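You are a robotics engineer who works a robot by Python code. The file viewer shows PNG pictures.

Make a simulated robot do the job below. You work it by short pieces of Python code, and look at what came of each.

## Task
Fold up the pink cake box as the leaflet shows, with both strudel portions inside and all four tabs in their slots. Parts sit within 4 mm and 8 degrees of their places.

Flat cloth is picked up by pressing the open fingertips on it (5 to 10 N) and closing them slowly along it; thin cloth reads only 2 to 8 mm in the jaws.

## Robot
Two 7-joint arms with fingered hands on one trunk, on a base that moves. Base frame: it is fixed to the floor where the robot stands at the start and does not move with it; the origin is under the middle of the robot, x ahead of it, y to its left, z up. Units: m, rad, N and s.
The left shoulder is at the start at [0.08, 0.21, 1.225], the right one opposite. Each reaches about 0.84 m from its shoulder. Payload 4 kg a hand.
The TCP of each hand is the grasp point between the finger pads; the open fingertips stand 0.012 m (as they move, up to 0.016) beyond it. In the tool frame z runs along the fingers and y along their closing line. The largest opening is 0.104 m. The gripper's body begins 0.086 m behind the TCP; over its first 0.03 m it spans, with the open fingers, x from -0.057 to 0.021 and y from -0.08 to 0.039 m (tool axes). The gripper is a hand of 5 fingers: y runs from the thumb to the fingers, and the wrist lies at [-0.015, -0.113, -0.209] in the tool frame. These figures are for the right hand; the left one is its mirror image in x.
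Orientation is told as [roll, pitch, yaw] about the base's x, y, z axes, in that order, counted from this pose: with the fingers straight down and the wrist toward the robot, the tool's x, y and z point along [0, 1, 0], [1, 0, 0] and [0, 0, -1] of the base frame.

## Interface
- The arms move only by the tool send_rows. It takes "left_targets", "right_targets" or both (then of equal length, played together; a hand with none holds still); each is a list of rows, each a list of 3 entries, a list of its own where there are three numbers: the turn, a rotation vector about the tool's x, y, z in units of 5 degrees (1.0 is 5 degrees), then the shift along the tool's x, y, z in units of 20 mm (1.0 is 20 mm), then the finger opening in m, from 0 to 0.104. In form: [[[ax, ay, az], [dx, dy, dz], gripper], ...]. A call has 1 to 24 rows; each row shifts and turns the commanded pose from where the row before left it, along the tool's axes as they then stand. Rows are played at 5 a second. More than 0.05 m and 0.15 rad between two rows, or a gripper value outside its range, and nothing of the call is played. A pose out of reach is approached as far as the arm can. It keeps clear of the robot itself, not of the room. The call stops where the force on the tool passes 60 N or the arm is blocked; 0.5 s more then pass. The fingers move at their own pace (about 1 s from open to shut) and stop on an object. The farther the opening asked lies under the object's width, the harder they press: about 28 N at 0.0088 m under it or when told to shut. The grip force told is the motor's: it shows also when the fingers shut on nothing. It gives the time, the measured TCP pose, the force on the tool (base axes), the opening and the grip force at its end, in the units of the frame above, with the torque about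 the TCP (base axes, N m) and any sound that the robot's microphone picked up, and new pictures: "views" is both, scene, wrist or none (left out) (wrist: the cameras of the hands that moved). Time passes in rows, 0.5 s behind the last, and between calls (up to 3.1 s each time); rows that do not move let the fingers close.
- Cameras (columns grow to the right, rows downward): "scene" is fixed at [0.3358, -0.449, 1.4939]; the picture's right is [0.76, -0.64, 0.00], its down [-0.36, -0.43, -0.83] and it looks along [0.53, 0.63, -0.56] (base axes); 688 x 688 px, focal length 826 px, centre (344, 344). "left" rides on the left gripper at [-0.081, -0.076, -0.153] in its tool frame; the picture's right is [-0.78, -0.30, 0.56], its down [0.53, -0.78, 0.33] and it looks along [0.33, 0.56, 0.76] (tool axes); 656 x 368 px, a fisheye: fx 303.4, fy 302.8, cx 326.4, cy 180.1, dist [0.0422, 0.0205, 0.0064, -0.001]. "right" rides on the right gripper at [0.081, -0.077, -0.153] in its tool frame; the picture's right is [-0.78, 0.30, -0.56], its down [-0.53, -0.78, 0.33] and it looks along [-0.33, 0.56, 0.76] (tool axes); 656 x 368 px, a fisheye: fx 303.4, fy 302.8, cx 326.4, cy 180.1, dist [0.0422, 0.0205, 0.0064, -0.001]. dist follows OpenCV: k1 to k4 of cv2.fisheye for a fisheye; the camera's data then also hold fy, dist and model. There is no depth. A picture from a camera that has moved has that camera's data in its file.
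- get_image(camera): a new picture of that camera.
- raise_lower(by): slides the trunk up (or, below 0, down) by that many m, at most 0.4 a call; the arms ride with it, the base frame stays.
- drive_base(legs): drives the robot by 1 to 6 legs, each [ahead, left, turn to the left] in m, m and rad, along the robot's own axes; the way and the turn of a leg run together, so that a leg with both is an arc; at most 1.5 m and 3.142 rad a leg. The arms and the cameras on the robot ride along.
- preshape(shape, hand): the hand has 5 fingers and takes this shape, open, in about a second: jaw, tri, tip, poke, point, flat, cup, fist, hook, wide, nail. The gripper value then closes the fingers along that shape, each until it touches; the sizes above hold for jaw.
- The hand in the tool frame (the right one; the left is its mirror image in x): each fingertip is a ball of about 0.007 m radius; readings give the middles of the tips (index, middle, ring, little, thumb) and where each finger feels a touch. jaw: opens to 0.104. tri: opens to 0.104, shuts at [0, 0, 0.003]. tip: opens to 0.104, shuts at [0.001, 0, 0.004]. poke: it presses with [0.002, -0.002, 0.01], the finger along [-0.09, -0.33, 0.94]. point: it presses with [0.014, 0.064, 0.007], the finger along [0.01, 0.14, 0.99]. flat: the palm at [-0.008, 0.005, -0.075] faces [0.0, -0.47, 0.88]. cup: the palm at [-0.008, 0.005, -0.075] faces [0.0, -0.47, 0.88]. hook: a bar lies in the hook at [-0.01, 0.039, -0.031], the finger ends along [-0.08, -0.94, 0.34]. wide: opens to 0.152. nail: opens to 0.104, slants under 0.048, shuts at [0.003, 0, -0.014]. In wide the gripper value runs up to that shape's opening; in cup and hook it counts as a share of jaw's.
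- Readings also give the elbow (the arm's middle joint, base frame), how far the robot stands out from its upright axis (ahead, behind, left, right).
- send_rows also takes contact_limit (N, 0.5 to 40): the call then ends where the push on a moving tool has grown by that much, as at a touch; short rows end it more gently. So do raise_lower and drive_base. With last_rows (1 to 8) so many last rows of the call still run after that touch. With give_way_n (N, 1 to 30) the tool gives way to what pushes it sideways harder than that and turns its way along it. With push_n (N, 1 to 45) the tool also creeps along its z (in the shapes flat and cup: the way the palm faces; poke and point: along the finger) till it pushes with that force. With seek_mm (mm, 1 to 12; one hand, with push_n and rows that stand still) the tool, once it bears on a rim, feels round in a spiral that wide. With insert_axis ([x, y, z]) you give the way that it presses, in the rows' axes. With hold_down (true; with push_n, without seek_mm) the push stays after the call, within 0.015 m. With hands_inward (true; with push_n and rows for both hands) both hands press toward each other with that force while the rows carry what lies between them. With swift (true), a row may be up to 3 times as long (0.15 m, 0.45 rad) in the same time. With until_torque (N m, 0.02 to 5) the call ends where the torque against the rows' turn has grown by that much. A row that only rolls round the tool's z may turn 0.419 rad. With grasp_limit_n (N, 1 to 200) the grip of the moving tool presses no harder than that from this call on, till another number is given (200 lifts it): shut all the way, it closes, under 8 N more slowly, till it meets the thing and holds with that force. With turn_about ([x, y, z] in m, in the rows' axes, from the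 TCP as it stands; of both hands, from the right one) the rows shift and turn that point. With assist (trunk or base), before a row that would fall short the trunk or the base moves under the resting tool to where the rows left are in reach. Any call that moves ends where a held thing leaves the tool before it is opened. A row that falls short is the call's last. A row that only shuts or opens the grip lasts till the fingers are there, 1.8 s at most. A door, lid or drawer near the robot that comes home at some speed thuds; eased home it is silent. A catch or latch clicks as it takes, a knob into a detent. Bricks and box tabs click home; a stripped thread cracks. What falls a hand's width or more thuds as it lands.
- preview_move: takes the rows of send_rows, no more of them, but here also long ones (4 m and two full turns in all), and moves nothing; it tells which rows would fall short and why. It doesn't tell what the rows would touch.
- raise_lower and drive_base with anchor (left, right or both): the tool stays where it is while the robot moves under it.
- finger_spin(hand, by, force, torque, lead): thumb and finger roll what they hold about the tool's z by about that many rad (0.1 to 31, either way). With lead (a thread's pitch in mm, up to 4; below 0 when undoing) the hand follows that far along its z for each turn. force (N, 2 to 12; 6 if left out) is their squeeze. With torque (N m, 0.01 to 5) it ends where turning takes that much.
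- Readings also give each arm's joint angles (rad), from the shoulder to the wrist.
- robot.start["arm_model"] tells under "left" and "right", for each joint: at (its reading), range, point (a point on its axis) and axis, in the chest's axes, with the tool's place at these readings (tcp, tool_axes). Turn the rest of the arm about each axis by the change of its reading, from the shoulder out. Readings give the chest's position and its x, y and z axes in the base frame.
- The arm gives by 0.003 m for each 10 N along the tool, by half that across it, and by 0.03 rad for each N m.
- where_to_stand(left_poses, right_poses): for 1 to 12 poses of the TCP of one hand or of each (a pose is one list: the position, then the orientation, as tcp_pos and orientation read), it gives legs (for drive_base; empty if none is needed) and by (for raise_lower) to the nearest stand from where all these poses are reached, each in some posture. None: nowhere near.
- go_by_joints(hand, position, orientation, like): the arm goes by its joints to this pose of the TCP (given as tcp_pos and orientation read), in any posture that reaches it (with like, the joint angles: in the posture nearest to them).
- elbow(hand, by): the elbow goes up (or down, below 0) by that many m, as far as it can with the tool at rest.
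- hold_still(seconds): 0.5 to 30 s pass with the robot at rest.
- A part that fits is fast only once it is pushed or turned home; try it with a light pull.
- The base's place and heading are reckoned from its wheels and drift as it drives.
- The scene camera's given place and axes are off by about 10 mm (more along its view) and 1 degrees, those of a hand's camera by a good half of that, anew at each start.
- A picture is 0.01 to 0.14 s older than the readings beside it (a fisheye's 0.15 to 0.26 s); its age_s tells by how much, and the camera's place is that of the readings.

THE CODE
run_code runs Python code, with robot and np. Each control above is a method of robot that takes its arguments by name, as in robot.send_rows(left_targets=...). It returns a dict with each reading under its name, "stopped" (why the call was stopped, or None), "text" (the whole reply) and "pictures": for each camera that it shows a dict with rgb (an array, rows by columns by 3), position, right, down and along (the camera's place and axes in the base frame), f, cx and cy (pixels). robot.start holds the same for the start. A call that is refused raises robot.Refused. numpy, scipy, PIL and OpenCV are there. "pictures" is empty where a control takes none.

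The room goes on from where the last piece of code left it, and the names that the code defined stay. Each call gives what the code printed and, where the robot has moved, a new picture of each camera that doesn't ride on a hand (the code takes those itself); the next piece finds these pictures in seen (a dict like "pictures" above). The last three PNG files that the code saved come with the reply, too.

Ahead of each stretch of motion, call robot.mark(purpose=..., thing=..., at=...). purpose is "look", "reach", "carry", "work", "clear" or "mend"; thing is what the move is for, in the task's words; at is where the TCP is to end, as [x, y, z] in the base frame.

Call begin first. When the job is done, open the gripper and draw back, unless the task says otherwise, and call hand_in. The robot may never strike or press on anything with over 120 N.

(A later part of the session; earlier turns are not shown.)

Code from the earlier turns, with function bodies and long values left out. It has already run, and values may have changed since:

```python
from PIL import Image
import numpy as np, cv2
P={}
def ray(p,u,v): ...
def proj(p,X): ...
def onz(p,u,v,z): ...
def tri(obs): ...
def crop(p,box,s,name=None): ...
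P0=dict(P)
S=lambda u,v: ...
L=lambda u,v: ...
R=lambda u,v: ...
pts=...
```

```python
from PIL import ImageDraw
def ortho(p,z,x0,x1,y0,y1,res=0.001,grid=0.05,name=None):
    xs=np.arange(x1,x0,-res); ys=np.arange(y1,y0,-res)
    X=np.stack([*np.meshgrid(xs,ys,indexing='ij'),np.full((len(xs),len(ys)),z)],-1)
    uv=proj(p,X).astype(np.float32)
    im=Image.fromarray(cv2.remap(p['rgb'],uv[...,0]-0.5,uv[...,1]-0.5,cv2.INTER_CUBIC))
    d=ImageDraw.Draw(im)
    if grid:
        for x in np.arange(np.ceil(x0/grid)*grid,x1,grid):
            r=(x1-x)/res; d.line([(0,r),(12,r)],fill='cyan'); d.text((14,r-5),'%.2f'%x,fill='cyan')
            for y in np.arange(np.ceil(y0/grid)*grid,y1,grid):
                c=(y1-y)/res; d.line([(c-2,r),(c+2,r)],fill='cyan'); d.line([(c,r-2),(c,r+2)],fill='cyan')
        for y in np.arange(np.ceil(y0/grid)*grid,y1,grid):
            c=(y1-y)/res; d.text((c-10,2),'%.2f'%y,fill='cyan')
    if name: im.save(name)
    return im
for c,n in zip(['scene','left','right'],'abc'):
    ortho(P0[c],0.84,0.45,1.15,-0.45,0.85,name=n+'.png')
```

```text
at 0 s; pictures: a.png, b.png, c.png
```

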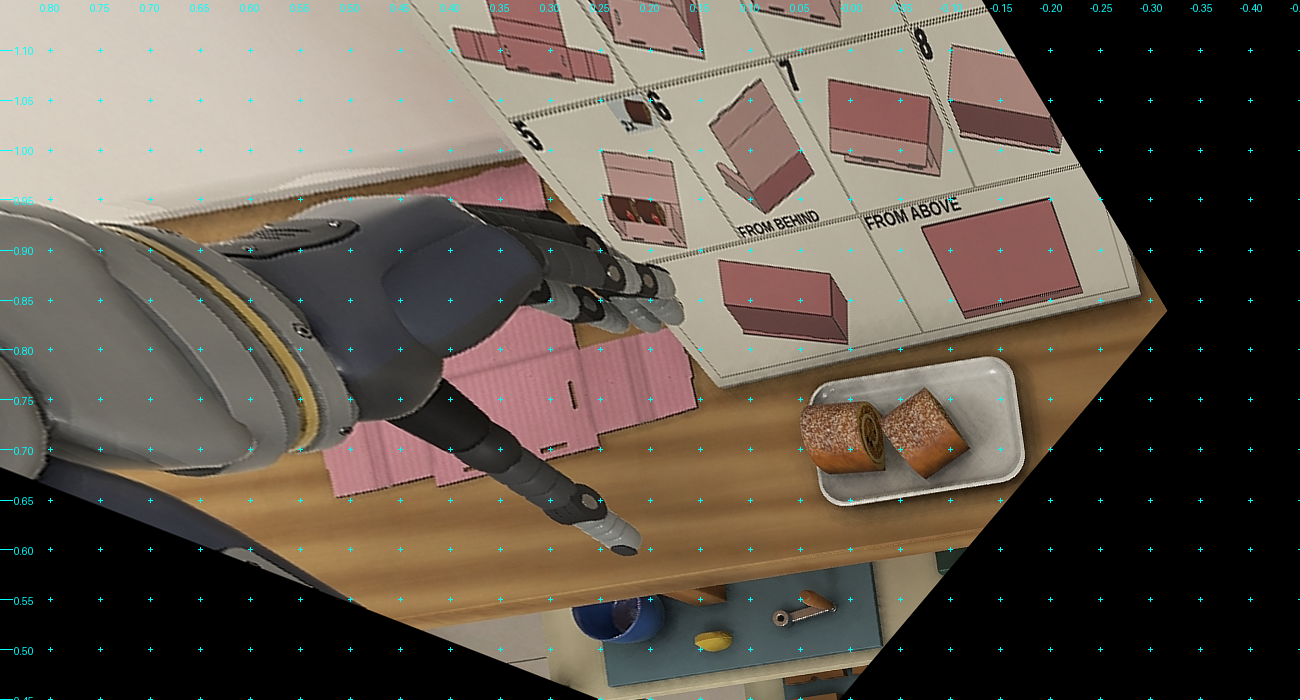

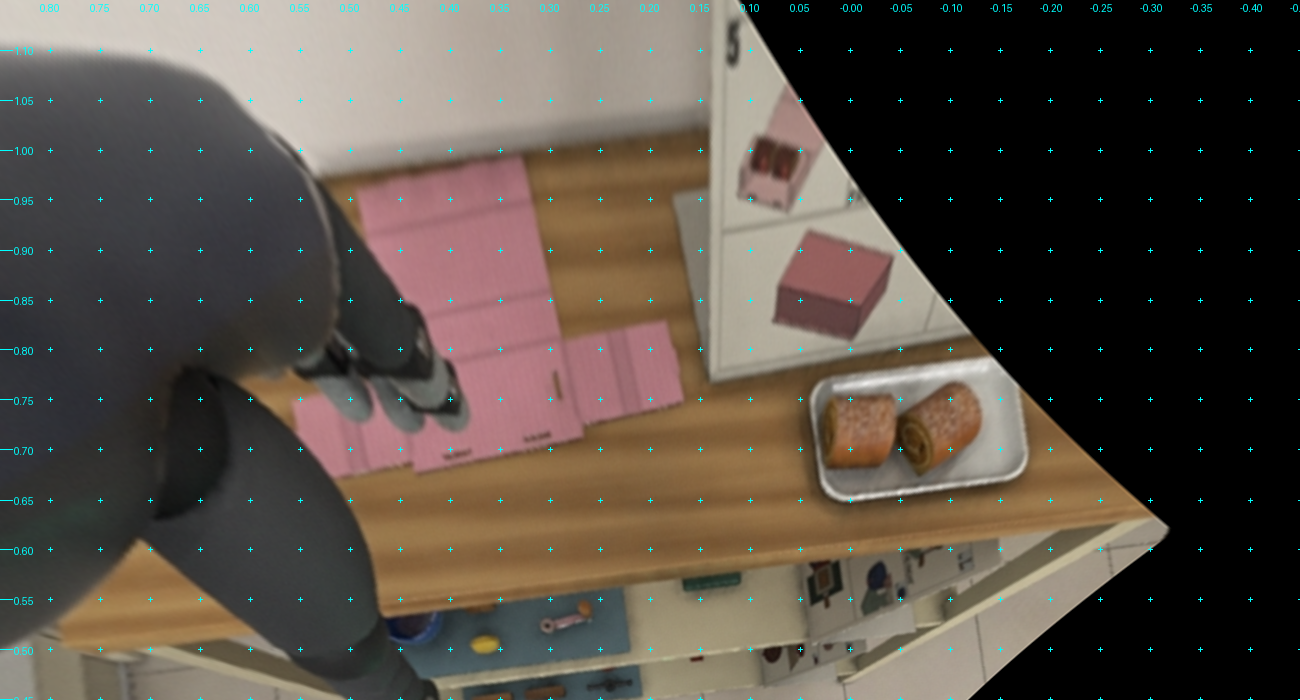

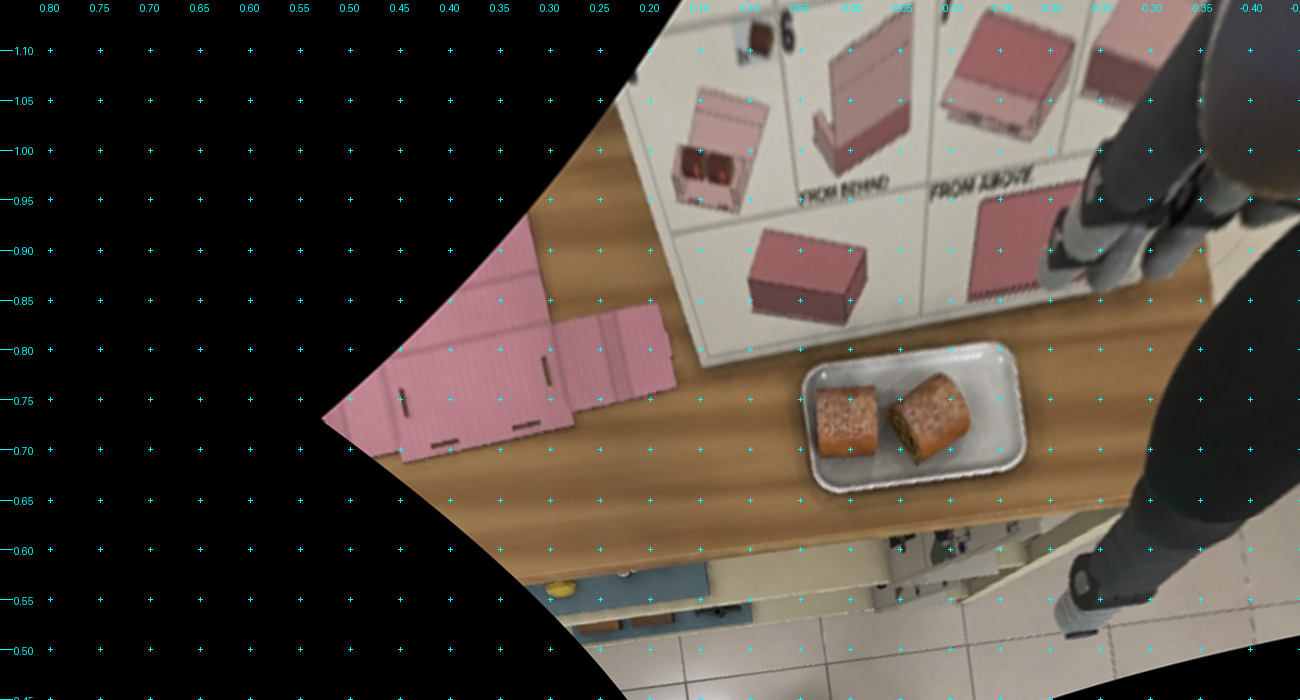

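```python
from scipy.spatial.transform import Rotation as Rot, Slerp
from scipy.optimize import least_squares
from scipy import ndimage
R0=np.array([[0,1,0],[1,0,0],[0,0,-1.]]).T
def rpy2R(o): return Rot.from_euler('xyz',o).as_matrix()@R0
def R2rpy(Rm): return Rot.from_matrix(Rm@R0.T).as_euler('xyz')
AM=robot.start['arm_model']
def fk(h,q,full=False):
    m=AM[h]; Rm=np.eye(3); t=np.zeros(3); pts=[]; axs=[]
    for i in range(7):
        a=np.array(m['axis'][i]);a=a/np.linalg.norm(a);p=np.array(m['point'][i])
        pts.append(Rm@p+t); axs.append(Rm@a)
        Ri=Rot.from_rotvec(a*(q[i]-m['at'][i])).as_matrix()
        t=Rm@(p-Ri@p)+t; Rm=Rm@Ri
    T=Rm@np.array(m['tcp'])+t; Rt=Rm@np.array(m['tool_axes']).T
    return (T,Rt,np.array(pts),np.array(axs)) if full else (T,Rt)
st=robot.start
for h in ['left','right']:
    T,Rt=fk(h,st[h+'_joint angles']); C=np.array(st['chest axes']).T
    print(h,C@T+st['chest position'],st[h+'_tcp_pos'],R2rpy(C@Rt))
    print(fk(h,np.zeros(7),True))
# subpixel edge of the pink card
def pinkness(p):
    a=p['rgb'].astype(float); return a[...,2]-a[...,1]*0.8
def edge_fit(p,a,b,n=30,w=3.0,img=None):
    a=np.array(a,float);b=np.array(b,float);t=(b-a)/np.linalg.norm(b-a);nn=np.array([-t[1],t[0]])
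    img=pinkness(p) if img is None else img; out=[]
    for s in np.linspace(0.08,0.92,n):
        c=a+(b-a)*s; ds=np.linspace(-w,w,25); q=c+ds[:,None]*nn
        v=ndimage.map_coordinates(img,[q[:,1]-0.5,q[:,0]-0.5],order=1); g=np.abs(np.gradient(v))**2
        out.append(c+nn*(g@ds)/g.sum())
    return np.array(out)
p=P0['scene']; red=p['rgb'][...,0].astype(float)
for nm,a,b in [('Lwing',(50,320),(262,437)),('baseL',(237,460),(350,519)),('baseR',(505,600),(652,677)),('Rwing',(685,655),(982,798)),('Rback',(902,497),(1080,583))]:
    e=edge_fit(p,S(*a)[1:],S(*b)[1:],n=16)
    W=np.array([onz(p,u,v,0.84) for u,v in e])
    c,s=np.cos(np.radians(12.5)),np.sin(np.radians(12.5))
    print(nm,np.round(1000*((W[:,0]-0.7)*c+(W[:,1]-0.33)*s),1), np.round(1000*(-(W[[0,-1],0]-0.7)*s+(W[[0,-1],1]-0.33)*c),1))
crop(P0['scene'],(0,380,340,688),4,'a.png')
crop(P0['left'],(200,150,656,368),3,'b.png')
```

```text
left [0.44256088 0.27393725 1.14923377] [0.4443, 0.2764, 1.1462] [ 0.00028099 -0.00285074  0.00145254]
(array([ 0.04350601,  0.19452296, -0.83498491]), array([[ 6.75267415e-05,  8.00174810e-01, -5.99776117e-01],
       [ 1.00000009e+00,  6.46121041e-04,  9.68320227e-04],
       [ 1.16075784e-03, -5.99775655e-01, -8.00174982e-01]]), array([[ 7.65000000e-02,  2.08400000e-01,  7.06000000e-02],
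       [ 7.67084037e-02,  2.08484705e-01,  6.00004336e-04],
       [ 7.68771178e-02,  2.08655718e-01, -8.93866741e-02],
       [ 5.74552924e-02,  2.08899382e-01, -2.99483874e-01],
       [ 7.77065963e-02,  2.08977862e-01, -3.95450631e-01],
       [ 7.82747725e-02,  2.09247446e-01, -5.99508330e-01],
       [ 7.84189462e-02,  2.09333806e-01, -6.69529125e-01]]), array([[-2.69998821e-03, -1.19999476e-03,  9.99995635e-01],
       [-2.12403795e-05, -9.99999336e-01, -1.15256622e-03],
       [-2.70789610e-03, -1.14830447e-03,  9.99995674e-01],
       [-4.47113243e-05, -9.99999248e-01, -1.22560178e-03],
       [-2.60963408e-03, -1.28692146e-03,  9.99995767e-01],
       [-8.28484803e-05, -9.99999235e-01, -1.23436380e-03],
       [-2.48391811e-03, -1.22322456e-03,  9.99996167e-01]]))
right [ 0.55099232 -0.06647723  1.14842733] [0.5545, -0.0651, 1.1463] [-0.00030174 -0.00202335  0.00027015]
(array([ 0.04361179, -0.19540812, -0.8353722 ]), array([[ 4.94754354e-05,  8.00255005e-01, -5.99677400e-01],
       [ 9.99999754e-01,  7.67756902e-04,  1.10180383e-03],
       [ 1.33805465e-03, -5.99676311e-01, -8.00254498e-01]]), array([[ 7.65000000e-02, -2.11600000e-01,  7.01000000e-02],
       [ 7.67065784e-02, -2.11507754e-01,  1.00008457e-04],
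       [ 7.68710679e-02, -2.11337331e-01, -8.98847341e-02],
       [ 5.74846987e-02, -2.11066929e-01, -2.99957830e-01],
       [ 7.77369061e-02, -2.10971956e-01, -3.95880607e-01],
       [ 7.82878531e-02, -2.10729439e-01, -5.99921724e-01],
       [ 7.84216429e-02, -2.10584640e-01, -6.69862779e-01]]), array([[ 2.69998821e-03,  1.19999476e-03, -9.99995635e-01],
       [-3.99281950e-05, -9.99999244e-01, -1.22920653e-03],
       [ 2.68845259e-03,  1.20159585e-03, -9.99995664e-01],
       [ 1.29050321e-05, -9.99999299e-01, -1.18388588e-03],
       [ 2.76060783e-03,  1.19924736e-03, -9.99995470e-01],
       [ 4.08169749e-05, -9.99999213e-01, -1.25354006e-03],
       [ 2.69127131e-03,  1.34404588e-03, -9.99995475e-01]]))
Lwing [-6.4 -6.7 -6.2 -6.9 -6.4 -6.9 -6.8 -7.  -7.4 -5.9 -6.4 -6.  -5.7 -6.1
 -5.7 -5.8] [181.2  98.1]
baseL [-17.4 -17.4 -16.8 -17.  -17.4 -16.9 -16.7 -16.9 -16.8 -16.1 -16.5 -16.5
 -16.3 -16.2 -16.1 -16.2] [83.6 43.6]
baseR [-14.1 -14.1 -14.1 -13.9 -14.  -13.7 -13.8 -14.1 -14.  -13.7 -13.8 -13.6
 -13.5 -13.6 -12.8 -13.1] [-27.2 -74.4]
Rwing [-0.6 -0.3 -0.2  0.1  0.3  0.1  0.4  0.5  0.5  1.4  1.5  1.8  2.2  2.8
  3.   3.5] [ -87.9 -174.2]
Rback [86.8 87.  87.2 87.2 87.5 87.6 87.7 87.7 87.7 87.8 88.4 88.8 88.7 88.2
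 88.2 88.1] [ -84.6 -139.9]
at 0 s; pictures: a.png, b.png
```

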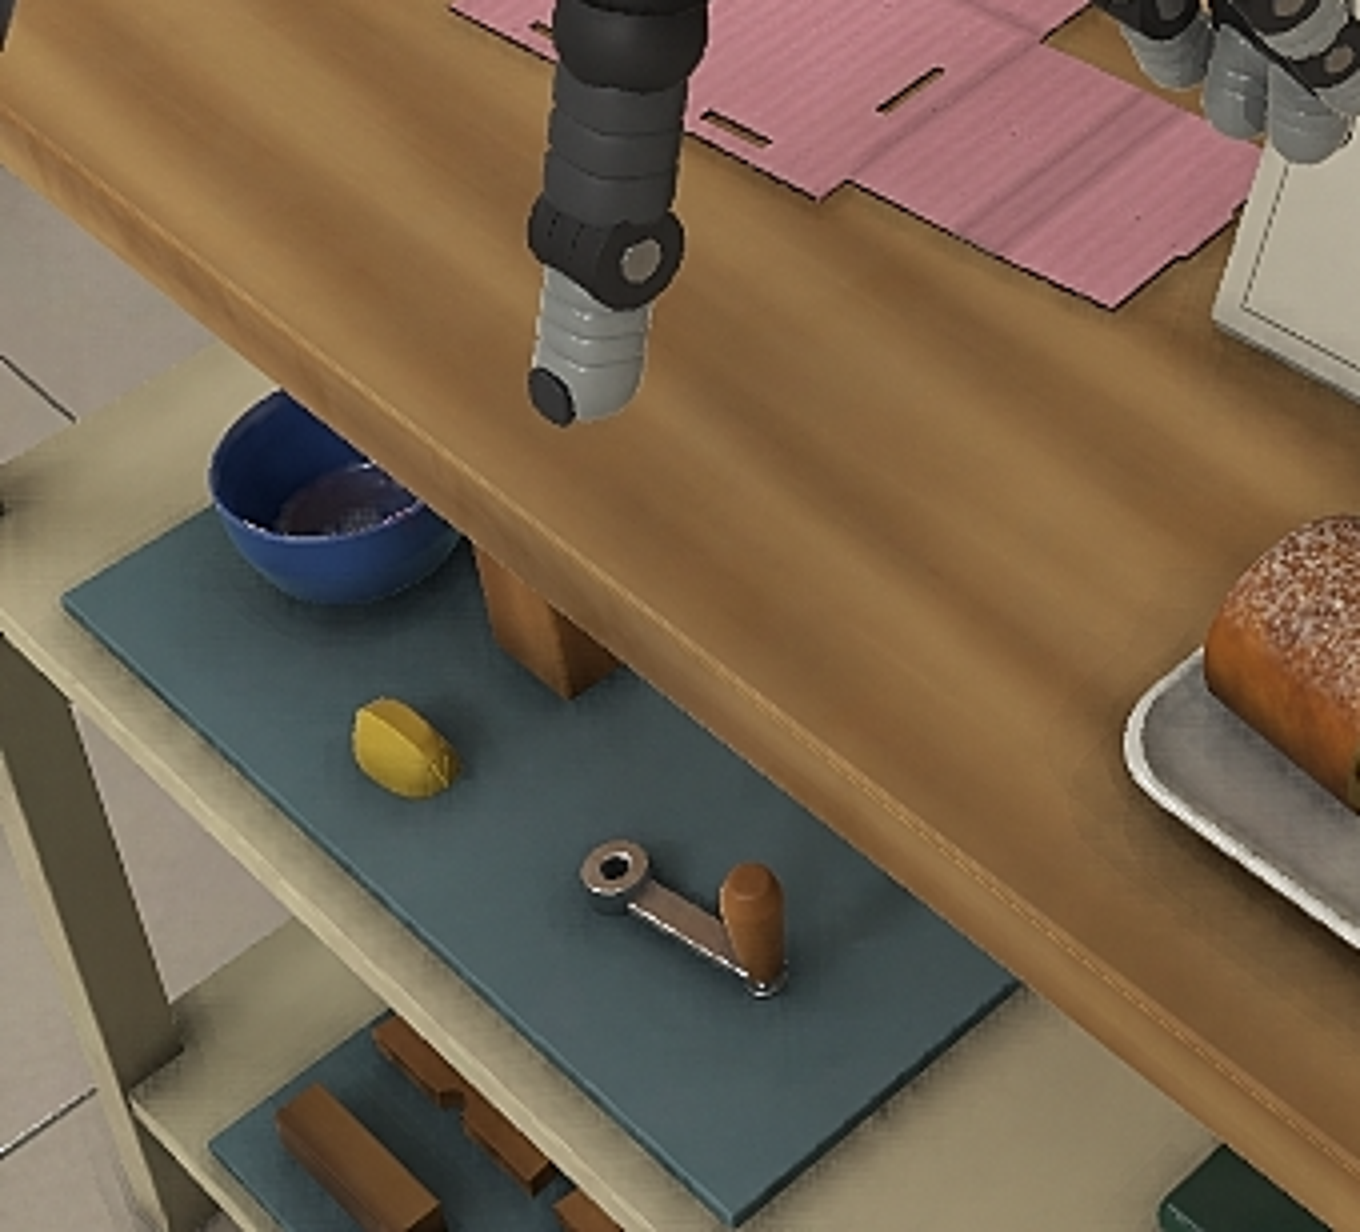

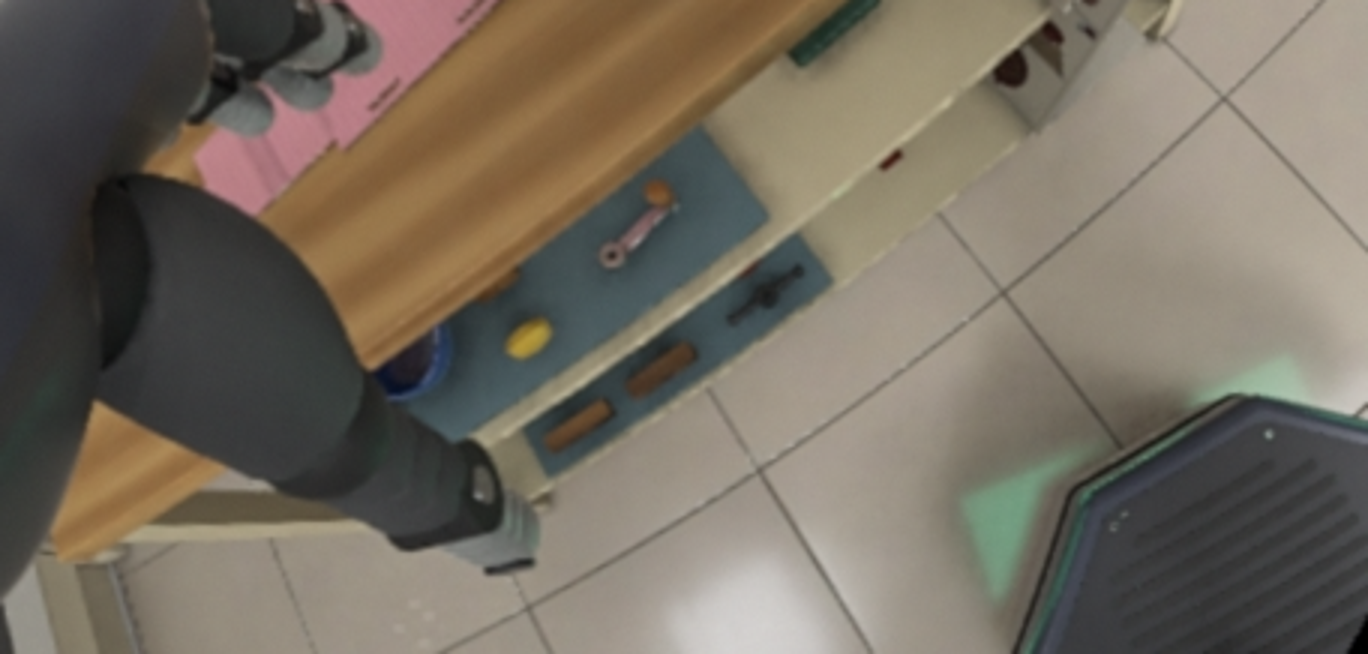

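```python
def skew(a): return np.array([[0,-a[2],a[1]],[a[2],0,-a[0]],[-a[1],a[0],0]])
_AX={h:[np.array(a)/np.linalg.norm(a) for a in AM[h]['axis']] for h in AM}
_K={h:[skew(a) for a in _AX[h]] for h in AM}
_PT={h:np.array(AM[h]['point']) for h in AM}
def fk(h,q,full=False):
    m=AM[h]; Rm=np.eye(3); t=np.zeros(3); pts=[]; axs=[]
    for i in range(7):
        p=_PT[h][i];K=_K[h][i];a=q[i]-m['at'][i]
        pts.append(Rm@p+t); axs.append(Rm@_AX[h][i])
        Ri=np.eye(3)+np.sin(a)*K+(1-np.cos(a))*K@K
        t=Rm@(p-Ri@p)+t; Rm=Rm@Ri
    T=Rm@np.array(m['tcp'])+t; Rt=Rm@np.array(m['tool_axes']).T
    return (T,Rt,np.array(pts),np.array(axs)) if full else (T,Rt)
RNG={h:np.array(AM[h]['range']) for h in AM}
def ik(h,p,Rm,q0,iters=60,gain=0.3):
    q=np.array(q0,float); lo,hi=RNG[h].T; mid=(lo+hi)/2; half=(hi-lo)/2
    for it in range(iters):
        T,Rt,pts,axs=fk(h,q,True)
        e=np.r_[p-T,0.3*Rot.from_matrix(Rm@Rt.T).as_rotvec()]
        J=np.vstack([np.cross(axs,T-pts).T,0.3*axs.T])
        s=(q-mid)/half; W=np.diag(1/(1+30*np.clip(np.abs(s)-0.8,0,1)*5))
        Jp=W@J.T@np.linalg.inv(J@W@J.T+1e-5*np.eye(6))
        g=-gain*s**5 if it<iters-8 else 0*s
        dq=Jp@e+(np.eye(7)-Jp@J)@g
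        dq*=min(1,0.25/max(np.abs(dq).max(),1e-9))
        q=np.clip(q+dq,lo,hi)
    T,Rt,pts,axs=fk(h,q,True)
    return q,np.linalg.norm(p-T)+0.3*Rot.from_matrix(Rm@Rt.T).magnitude(),pts
rad=np.radians
def clamp_pose_b(sg,h1,h2,h3,s,beta,Xp=-0.032,lag=0):
    # box frame; sg=-1 right wing, +1 left wing. thumb on the inner face
    d=lambda t:np.array([0,sg*np.cos(t),np.sin(t)])
    a1,a2,a3=rad(h1),rad(h1+h2),rad(h1+h2+h3)
    p=np.array([Xp,sg*0.086,0.001])+0.045*d(a1)+0.014*d(a2)+s*d(a3)
    t=a3+rad(lag); n=np.array([0,-sg*np.sin(t),np.cos(t)])
    y=-n; z=np.cos(rad(beta))*np.array([1.,0,0])+np.sin(rad(beta))*d(t)
    return p,np.stack([np.cross(y,z),y,z],1)
path=[(0,0,0,45),(30,0,0,30),(60,0,0,15),(90,0,0,0),(90,30,0,0),(90,60,0,0),(90,90,0,0),(90,90,25,0),(90,90,50,0),(90,90,75,0)]
for D,hs,beta in [(0.52,1.225,10),(0.52,1.1,10),(0.58,1.225,10),(0.58,1.1,10),(0.64,1.15,10)]:
    print('D',D,'hs',hs,'beta',beta)
    for seed in [[-0.3,0.6,0.3,1.6,0,0.5,0]]:
        res={}
        for order in [range(6,10),range(6,-1,-1)]:
            q=np.array(seed)
            for i in order:
                h1,h2,h3,lag=path[i]
                p,Rm=clamp_pose_b(-1,h1,h2,h3,0.025,beta,lag=lag)
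                q,e,pts=ik('right',p+[D+0.016,0,0.84-hs],Rm,q)
                res[i]=(q.round(2),round(e,4),(pts[3]+[0,0,hs]).round(2),(pts[5]+[0,0,hs]).round(2))
        for i in sorted(res): print('  ',path[i],*res[i])
```

```text
D 0.52 hs 1.225 beta 10
   (0, 0, 0, 45) [-0.66 -0.02  0.05  1.38  1.85  1.16  0.82] 0.0 [ 0.06 -0.23  0.93] [ 0.3  -0.05  0.89]
   (30, 0, 0, 30) [-0.77  0.02  0.11  1.39  1.71  1.29  0.64] 0.0 [ 0.07 -0.22  0.92] [ 0.3  -0.03  0.9 ]
   (60, 0, 0, 15) [-0.9   0.08  0.17  1.32  1.55  1.4   0.48] 0.0 [ 0.08 -0.21  0.92] [ 0.3  -0.01  0.89]
   (90, 0, 0, 0) [-1.    0.17  0.23  1.16  1.37  1.48  0.36] 0.0 [ 0.09 -0.18  0.93] [0.3  0.03 0.87]
   (90, 30, 0, 0) [-0.93  0.17  0.2   0.97  1.01  1.5   0.17] 0.0 [ 0.09 -0.18  0.93] [0.3  0.01 0.82]
   (90, 60, 0, 0) [-0.77  0.12  0.15  0.88  0.65  1.44 -0.05] 0.0 [ 0.09 -0.2   0.92] [ 0.3  -0.04  0.78]
   (90, 90, 0, 0) [-0.64  0.04  0.18  0.94  0.23  1.27 -0.25] 0.0 [ 0.07 -0.21  0.92] [ 0.3  -0.1   0.77]
   (90, 90, 25, 0) [-0.55 -0.06  0.23  1.1  -0.13  1.04 -0.36] 0.0 [ 0.04 -0.23  0.93] [ 0.3  -0.14  0.79]
   (90, 90, 50, 0) [-0.53 -0.14  0.3   1.3  -0.51  0.78 -0.37] 0.0 [ 0.02 -0.24  0.93] [ 0.3  -0.18  0.83]
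   (90, 90, 75, 0) [-0.6  -0.19  0.39  1.51 -1.02  0.53 -0.22] 0.0 [ 0.01 -0.25  0.93] [ 0.3  -0.19  0.88]
D 0.52 hs 1.1 beta 10
   (0, 0, 0, 45) [-0.75  0.02  0.14  1.77  1.99  1.31  0.4 ] 0.0 [ 0.06 -0.22  0.8 ] [ 0.3  -0.05  0.89]
   (30, 0, 0, 30) [-0.84  0.07  0.18  1.76  1.81  1.36  0.21] 0.0 [ 0.07 -0.21  0.8 ] [ 0.3  -0.03  0.9 ]
   (60, 0, 0, 15) [-0.91  0.13  0.18  1.69  1.62  1.4   0.05] 0.0 [ 0.09 -0.19  0.8 ] [ 0.3  -0.01  0.89]
   (90, 0, 0, 0) [-0.92  0.18  0.12  1.56  1.43  1.43 -0.05] 0.0 [ 0.1  -0.18  0.8 ] [0.3  0.03 0.87]
   (90, 30, 0, 0) [-0.75  0.1  -0.02  1.46  1.12  1.32 -0.23] 0.0 [ 0.09 -0.2   0.8 ] [0.3  0.01 0.82]
   (90, 60, 0, 0) [-0.66  0.    0.01  1.44  0.76  1.12 -0.36] 0.0 [ 0.06 -0.22  0.8 ] [ 0.3  -0.04  0.78]
   (90, 90, 0, 0) [-0.67 -0.1   0.18  1.5   0.35  0.87 -0.41] 0.0 [ 0.04 -0.24  0.8 ] [ 0.3  -0.1   0.77]
   (90, 90, 25, 0) [-0.64 -0.17  0.28  1.62 -0.1   0.63 -0.33] 0.0 [ 0.02 -0.25  0.81] [ 0.3  -0.14  0.79]
   (90, 90, 50, 0) [-0.74 -0.21  0.47  1.76 -0.77  0.43  0.01] 0.0 [ 0.01 -0.26  0.81] [ 0.3  -0.18  0.83]
   (90, 90, 75, 0) [-0.84 -0.2   0.63  1.91 -1.78  0.45  0.68] 0.0 [ 0.02 -0.26  0.81] [ 0.3  -0.19  0.88]
D 0.58 hs 1.225 beta 10
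   (0, 0, 0, 45) [-0.92  0.17  0.5   1.21  1.75  0.99  0.77] 0.0 [ 0.09 -0.18  0.93] [ 0.36 -0.05  0.89]
   (30, 0, 0, 30) [-0.95  0.2   0.49  1.22  1.59  1.1   0.63] 0.0 [ 0.09 -0.17  0.93] [ 0.36 -0.03  0.9 ]
   (60, 0, 0, 15) [-1.    0.26  0.5   1.15  1.39  1.2   0.51] 0.0 [ 0.1  -0.15  0.93] [ 0.36 -0.01  0.89]
   (90, 0, 0, 0) [-1.04  0.35  0.55  0.98  1.15  1.29  0.44] 0.0 [ 0.11 -0.13  0.94] [0.36 0.03 0.87]
   (90, 30, 0, 0) [-0.94  0.36  0.52  0.77  0.75  1.37  0.31] 0.0 [ 0.12 -0.13  0.94] [0.36 0.01 0.82]
   (90, 60, 0, 0) [-0.75  0.32  0.37  0.67  0.41  1.39  0.09] 0.0 [ 0.13 -0.15  0.93] [ 0.36 -0.04  0.78]
   (90, 90, 0, 0) [-0.55  0.23  0.26  0.73  0.06  1.27 -0.14] 0.0 [ 0.12 -0.18  0.93] [ 0.36 -0.1   0.77]
   (90, 90, 25, 0) [-0.41  0.14  0.22  0.92 -0.28  1.05 -0.25] 0.0 [ 0.1  -0.2   0.93] [ 0.36 -0.14  0.79]
   (90, 90, 50, 0) [-0.31  0.06  0.2   1.13 -0.69  0.82 -0.25] 0.0 [ 0.08 -0.21  0.92] [ 0.36 -0.18  0.83]
   (90, 90, 75, 0) [-0.26  0.02  0.18  1.34 -1.24  0.63 -0.08] 0.0 [ 0.06 -0.21  0.92] [ 0.36 -0.19  0.88]
D 0.58 hs 1.1 beta 10
   (0, 0, 0, 45) [-0.98  0.21  0.56  1.6   1.95  1.12  0.32] 0.0 [ 0.09 -0.17  0.8 ] [ 0.36 -0.05  0.89]
   (30, 0, 0, 30) [-0.98  0.25  0.51  1.59  1.76  1.17  0.17] 0.0 [ 0.1  -0.16  0.81] [ 0.36 -0.03  0.9 ]
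   (60, 0, 0, 15) [-0.98  0.3   0.44  1.52  1.55  1.21  0.07] 0.0 [ 0.11 -0.15  0.81] [ 0.36 -0.01  0.89]
   (90, 0, 0, 0) [-0.96  0.34  0.35  1.39  1.36  1.25 -0.  ] 0.0 [ 0.12 -0.14  0.81] [0.36 0.03 0.87]
   (90, 30, 0, 0) [-0.83  0.26  0.23  1.29  1.03  1.18 -0.13] 0.0 [ 0.11 -0.16  0.81] [0.36 0.01 0.82]
   (90, 60, 0, 0) [-0.71  0.17  0.2   1.27  0.65  1.03 -0.24] 0.0 [ 0.1  -0.19  0.8 ] [ 0.36 -0.04  0.78]
   (90, 90, 0, 0) [-0.61  0.09  0.26  1.33  0.18  0.82 -0.25] 0.0 [ 0.08 -0.2   0.8 ] [ 0.36 -0.1   0.77]
   (90, 90, 25, 0) [-0.49  0.04  0.27  1.45 -0.35  0.63 -0.11] 0.0 [ 0.07 -0.21  0.8 ] [ 0.36 -0.14  0.79]
   (90, 90, 50, 0) [-0.4   0.02  0.28  1.59 -1.09  0.54  0.26] 0.0 [ 0.06 -0.21  0.8 ] [ 0.36 -0.18  0.83]
   (90, 90, 75, 0) [-0.34  0.05  0.27  1.73 -1.85  0.62  0.65] 0.0 [ 0.07 -0.21  0.8 ] [ 0.36 -0.19  0.88]
D 0.64 hs 1.15 beta 10
   (0, 0, 0, 45) [-1.02  0.44  0.89  1.26  1.67  0.82  0.45] 0.0 [ 0.12 -0.1   0.87] [ 0.42 -0.05  0.89]
   (30, 0, 0, 30) [-0.99  0.44  0.77  1.25  1.5   0.92  0.37] 0.0 [ 0.13 -0.11  0.87] [ 0.42 -0.03  0.9 ]
   (60, 0, 0, 15) [-0.97  0.47  0.68  1.18  1.3   1.01  0.31] 0.0 [ 0.14 -0.1   0.88] [ 0.42 -0.01  0.89]
   (90, 0, 0, 0) [-0.96  0.52  0.62  1.04  1.08  1.11  0.28] 0.0 [ 0.15 -0.09  0.88] [0.42 0.03 0.87]
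   (90, 30, 0, 0) [-0.83  0.47  0.5   0.89  0.72  1.16  0.18] 0.0 [ 0.15 -0.12  0.88] [0.42 0.01 0.82]
   (90, 60, 0, 0) [-0.67  0.4   0.37  0.83  0.38  1.14  0.03] 0.0 [ 0.15 -0.14  0.87] [ 0.42 -0.04  0.78]
   (90, 90, 0, 0) [-0.48  0.32  0.27  0.9  -0.01  1.01 -0.1 ] 0.0 [ 0.14 -0.17  0.86] [ 0.42 -0.1   0.77]
   (90, 90, 25, 0) [-0.32  0.25  0.17  1.05 -0.39  0.83 -0.12] 0.0 [ 0.13 -0.19  0.85] [ 0.42 -0.14  0.79]
   (90, 90, 50, 0) [-0.14  0.22  0.04  1.22 -0.89  0.66  0.02] 0.0 [ 0.12 -0.2   0.85] [ 0.42 -0.18  0.83]
   (90, 90, 75, 0) [ 0.08  0.22 -0.18  1.38 -1.54  0.57  0.33] 0.0 [ 0.12 -0.22  0.85] [ 0.42 -0.19  0.88]
at 0 s; pictures: none, as the robot has not moved
```

```python
ALL=[]   # (camera, picture, reading)
def snap(cams=('scene','left','right')):
    global last
    out={}
    for c in cams:
        r=robot.get_image(camera=c); p=r['pictures'][c]; out[c]=p; p['cam']=c; p['read']={k:v for k,v in last.items() if k not in('pictures','text')}
    ALL.append(out); return out
last=robot.start
for c in P0: P0[c]['cam']=c; P0[c]['read']={k:v for k,v in last.items() if k not in('pictures','text')}
ALL.append(P0)
robot.mark(purpose='reach',thing='cake box blank',at=[0.775,0.372,0.853])
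last=robot.drive_base(legs=[[0.056,0.207,0.124]])
print(last['text'])
P1=snap()
for c,n in zip(['left','right'],'ab'): crop(P1[c],(0,0,656,368),2,n+'.png')
```

```text
clock: 2.3
left_tcp_pos: [0.4498, 0.5381, 1.1456]
left_orientation: [-0.004, 0.004, 0.125]
left_wrist_force: [0.0, -0.4, 0.3]
left_torque: [0.01, 0.0, -0.02]
left_width: 0.1038
left_gripper_force: 0.1
left_shape: jaw
left_fingertips: [[-0.0064, 0.0582, 0.0031], [0.0107, 0.0591, 0.0042], [0.0274, 0.0594, -0.0006], [0.0431, 0.0561, -0.0194], [-0.0002, -0.059, 0.0021]]
left_joint angles: [0.93, 1.25, -0.668, 1.99, 1.04, -2.016, 0.545]
left_elbow: [0.2247, 0.6782, 1.1165]
right_tcp_pos: [0.6004, 0.2149, 1.1472]
right_orientation: [-0.004, 0.001, 0.124]
right_wrist_force: [0.7, 0.0, -0.5]
right_torque: [0.0, 0.03, 0.02]
right_width: 0.1034
right_gripper_force: 0.0
right_shape: jaw
right_fingertips: [[0.0066, 0.0579, 0.0036], [-0.0102, 0.0595, 0.0045], [-0.0271, 0.0593, -0.0005], [-0.0429, 0.0577, -0.02], [0.0006, -0.059, 0.002]]
right_joint angles: [-0.531, 1.157, 0.25, 1.543, -0.483, -1.99, -0.003]
right_elbow: [0.3544, 0.1788, 1.0877]
trunk travel left (down, up): [-0.6, 0.24]
robot x, y, heading: [0.0422, 0.2124, 0.12]
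stands out: [0.63, 0.27, 0.52, 0.297]
chest position: [0.047, 0.2111, 1.2241]
chest axes: [[0.9922, 0.1242, -0.0028], [-0.1242, 0.9923, -0.0014], [0.0026, 0.0018, 1.0]]
at 2 s; pictures: scene, a.png, b.png
```

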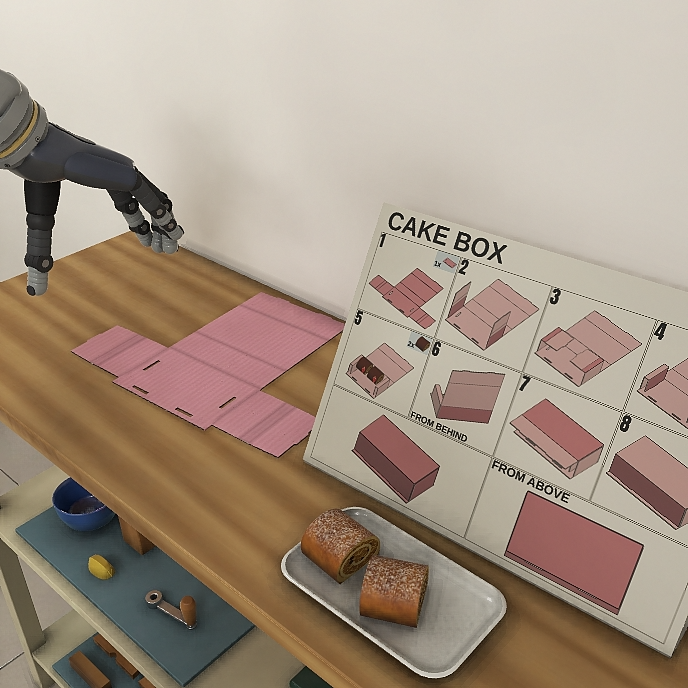

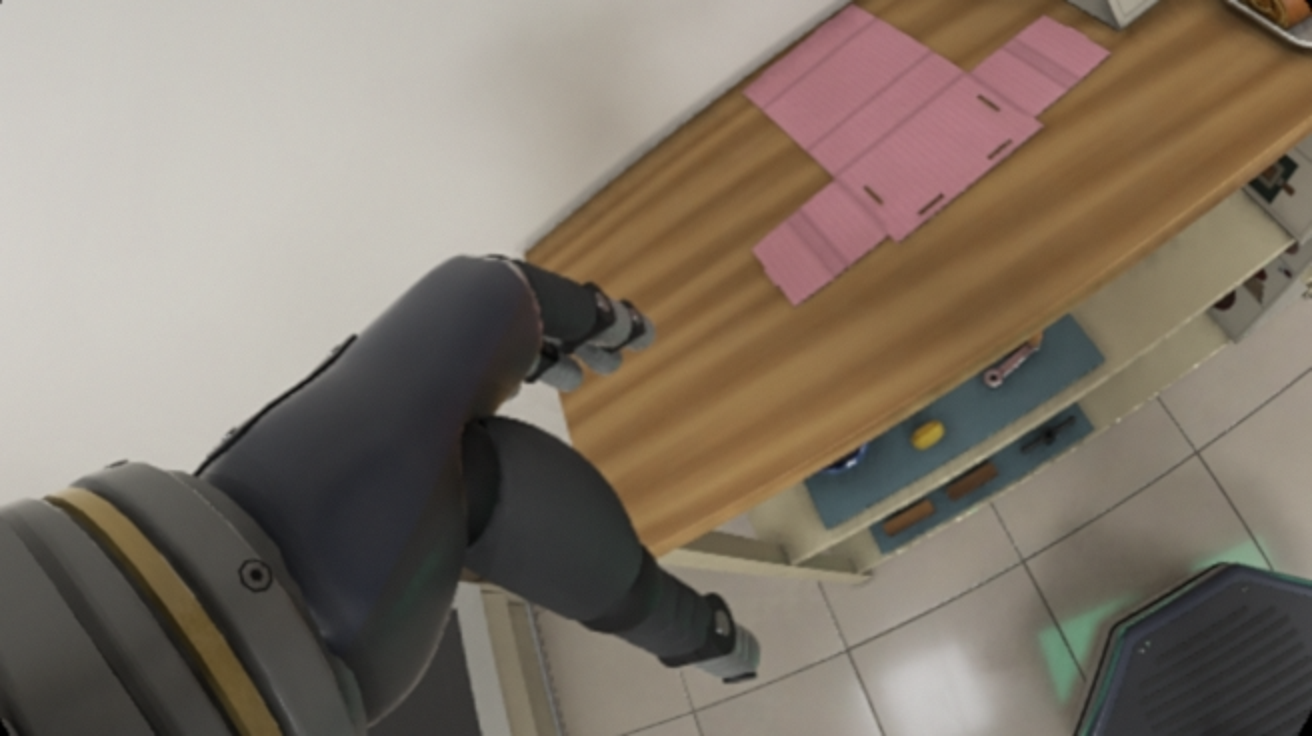

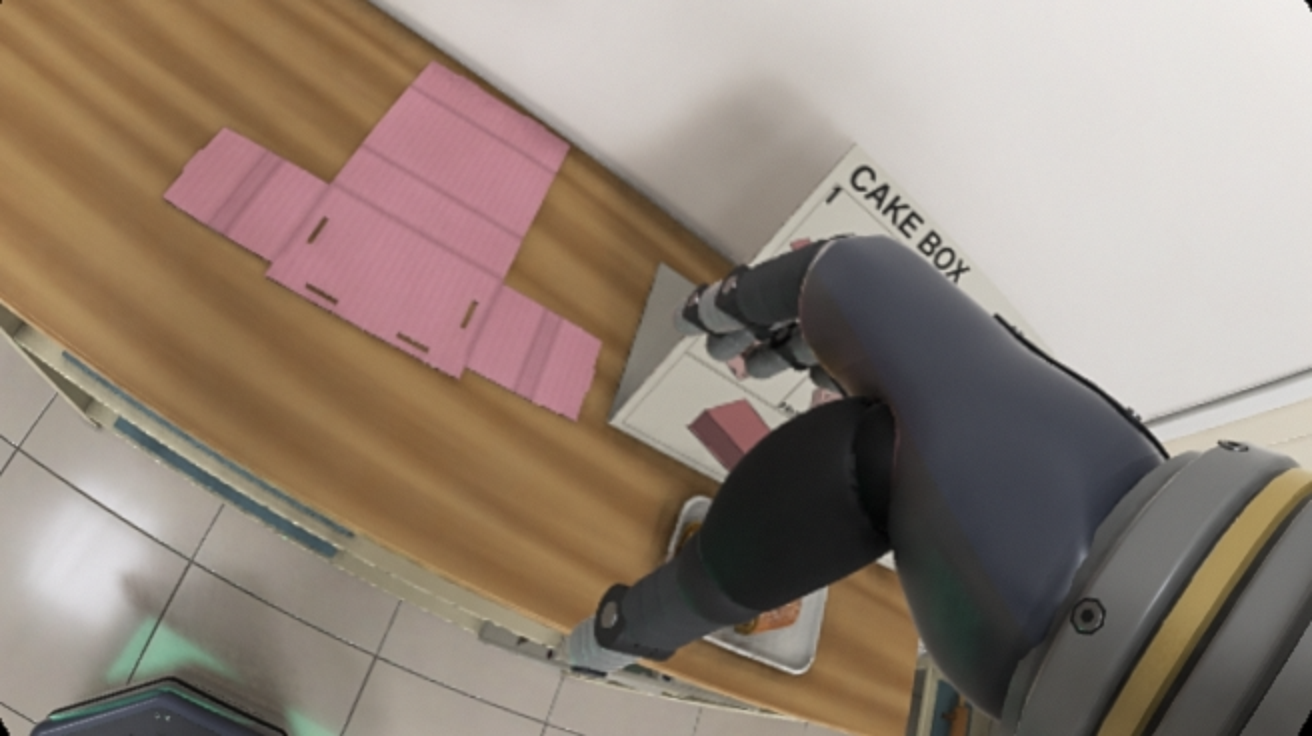

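```python
crop(P1['scene'],(60,280,360,480),5,'a.png')
crop(P1['left'],(365,0,575,160),7,'b.png')
crop(P1['right'],(70,20,320,220),6,'c.png')
```

```text
at 2 s; pictures: a.png, b.png, c.png
```

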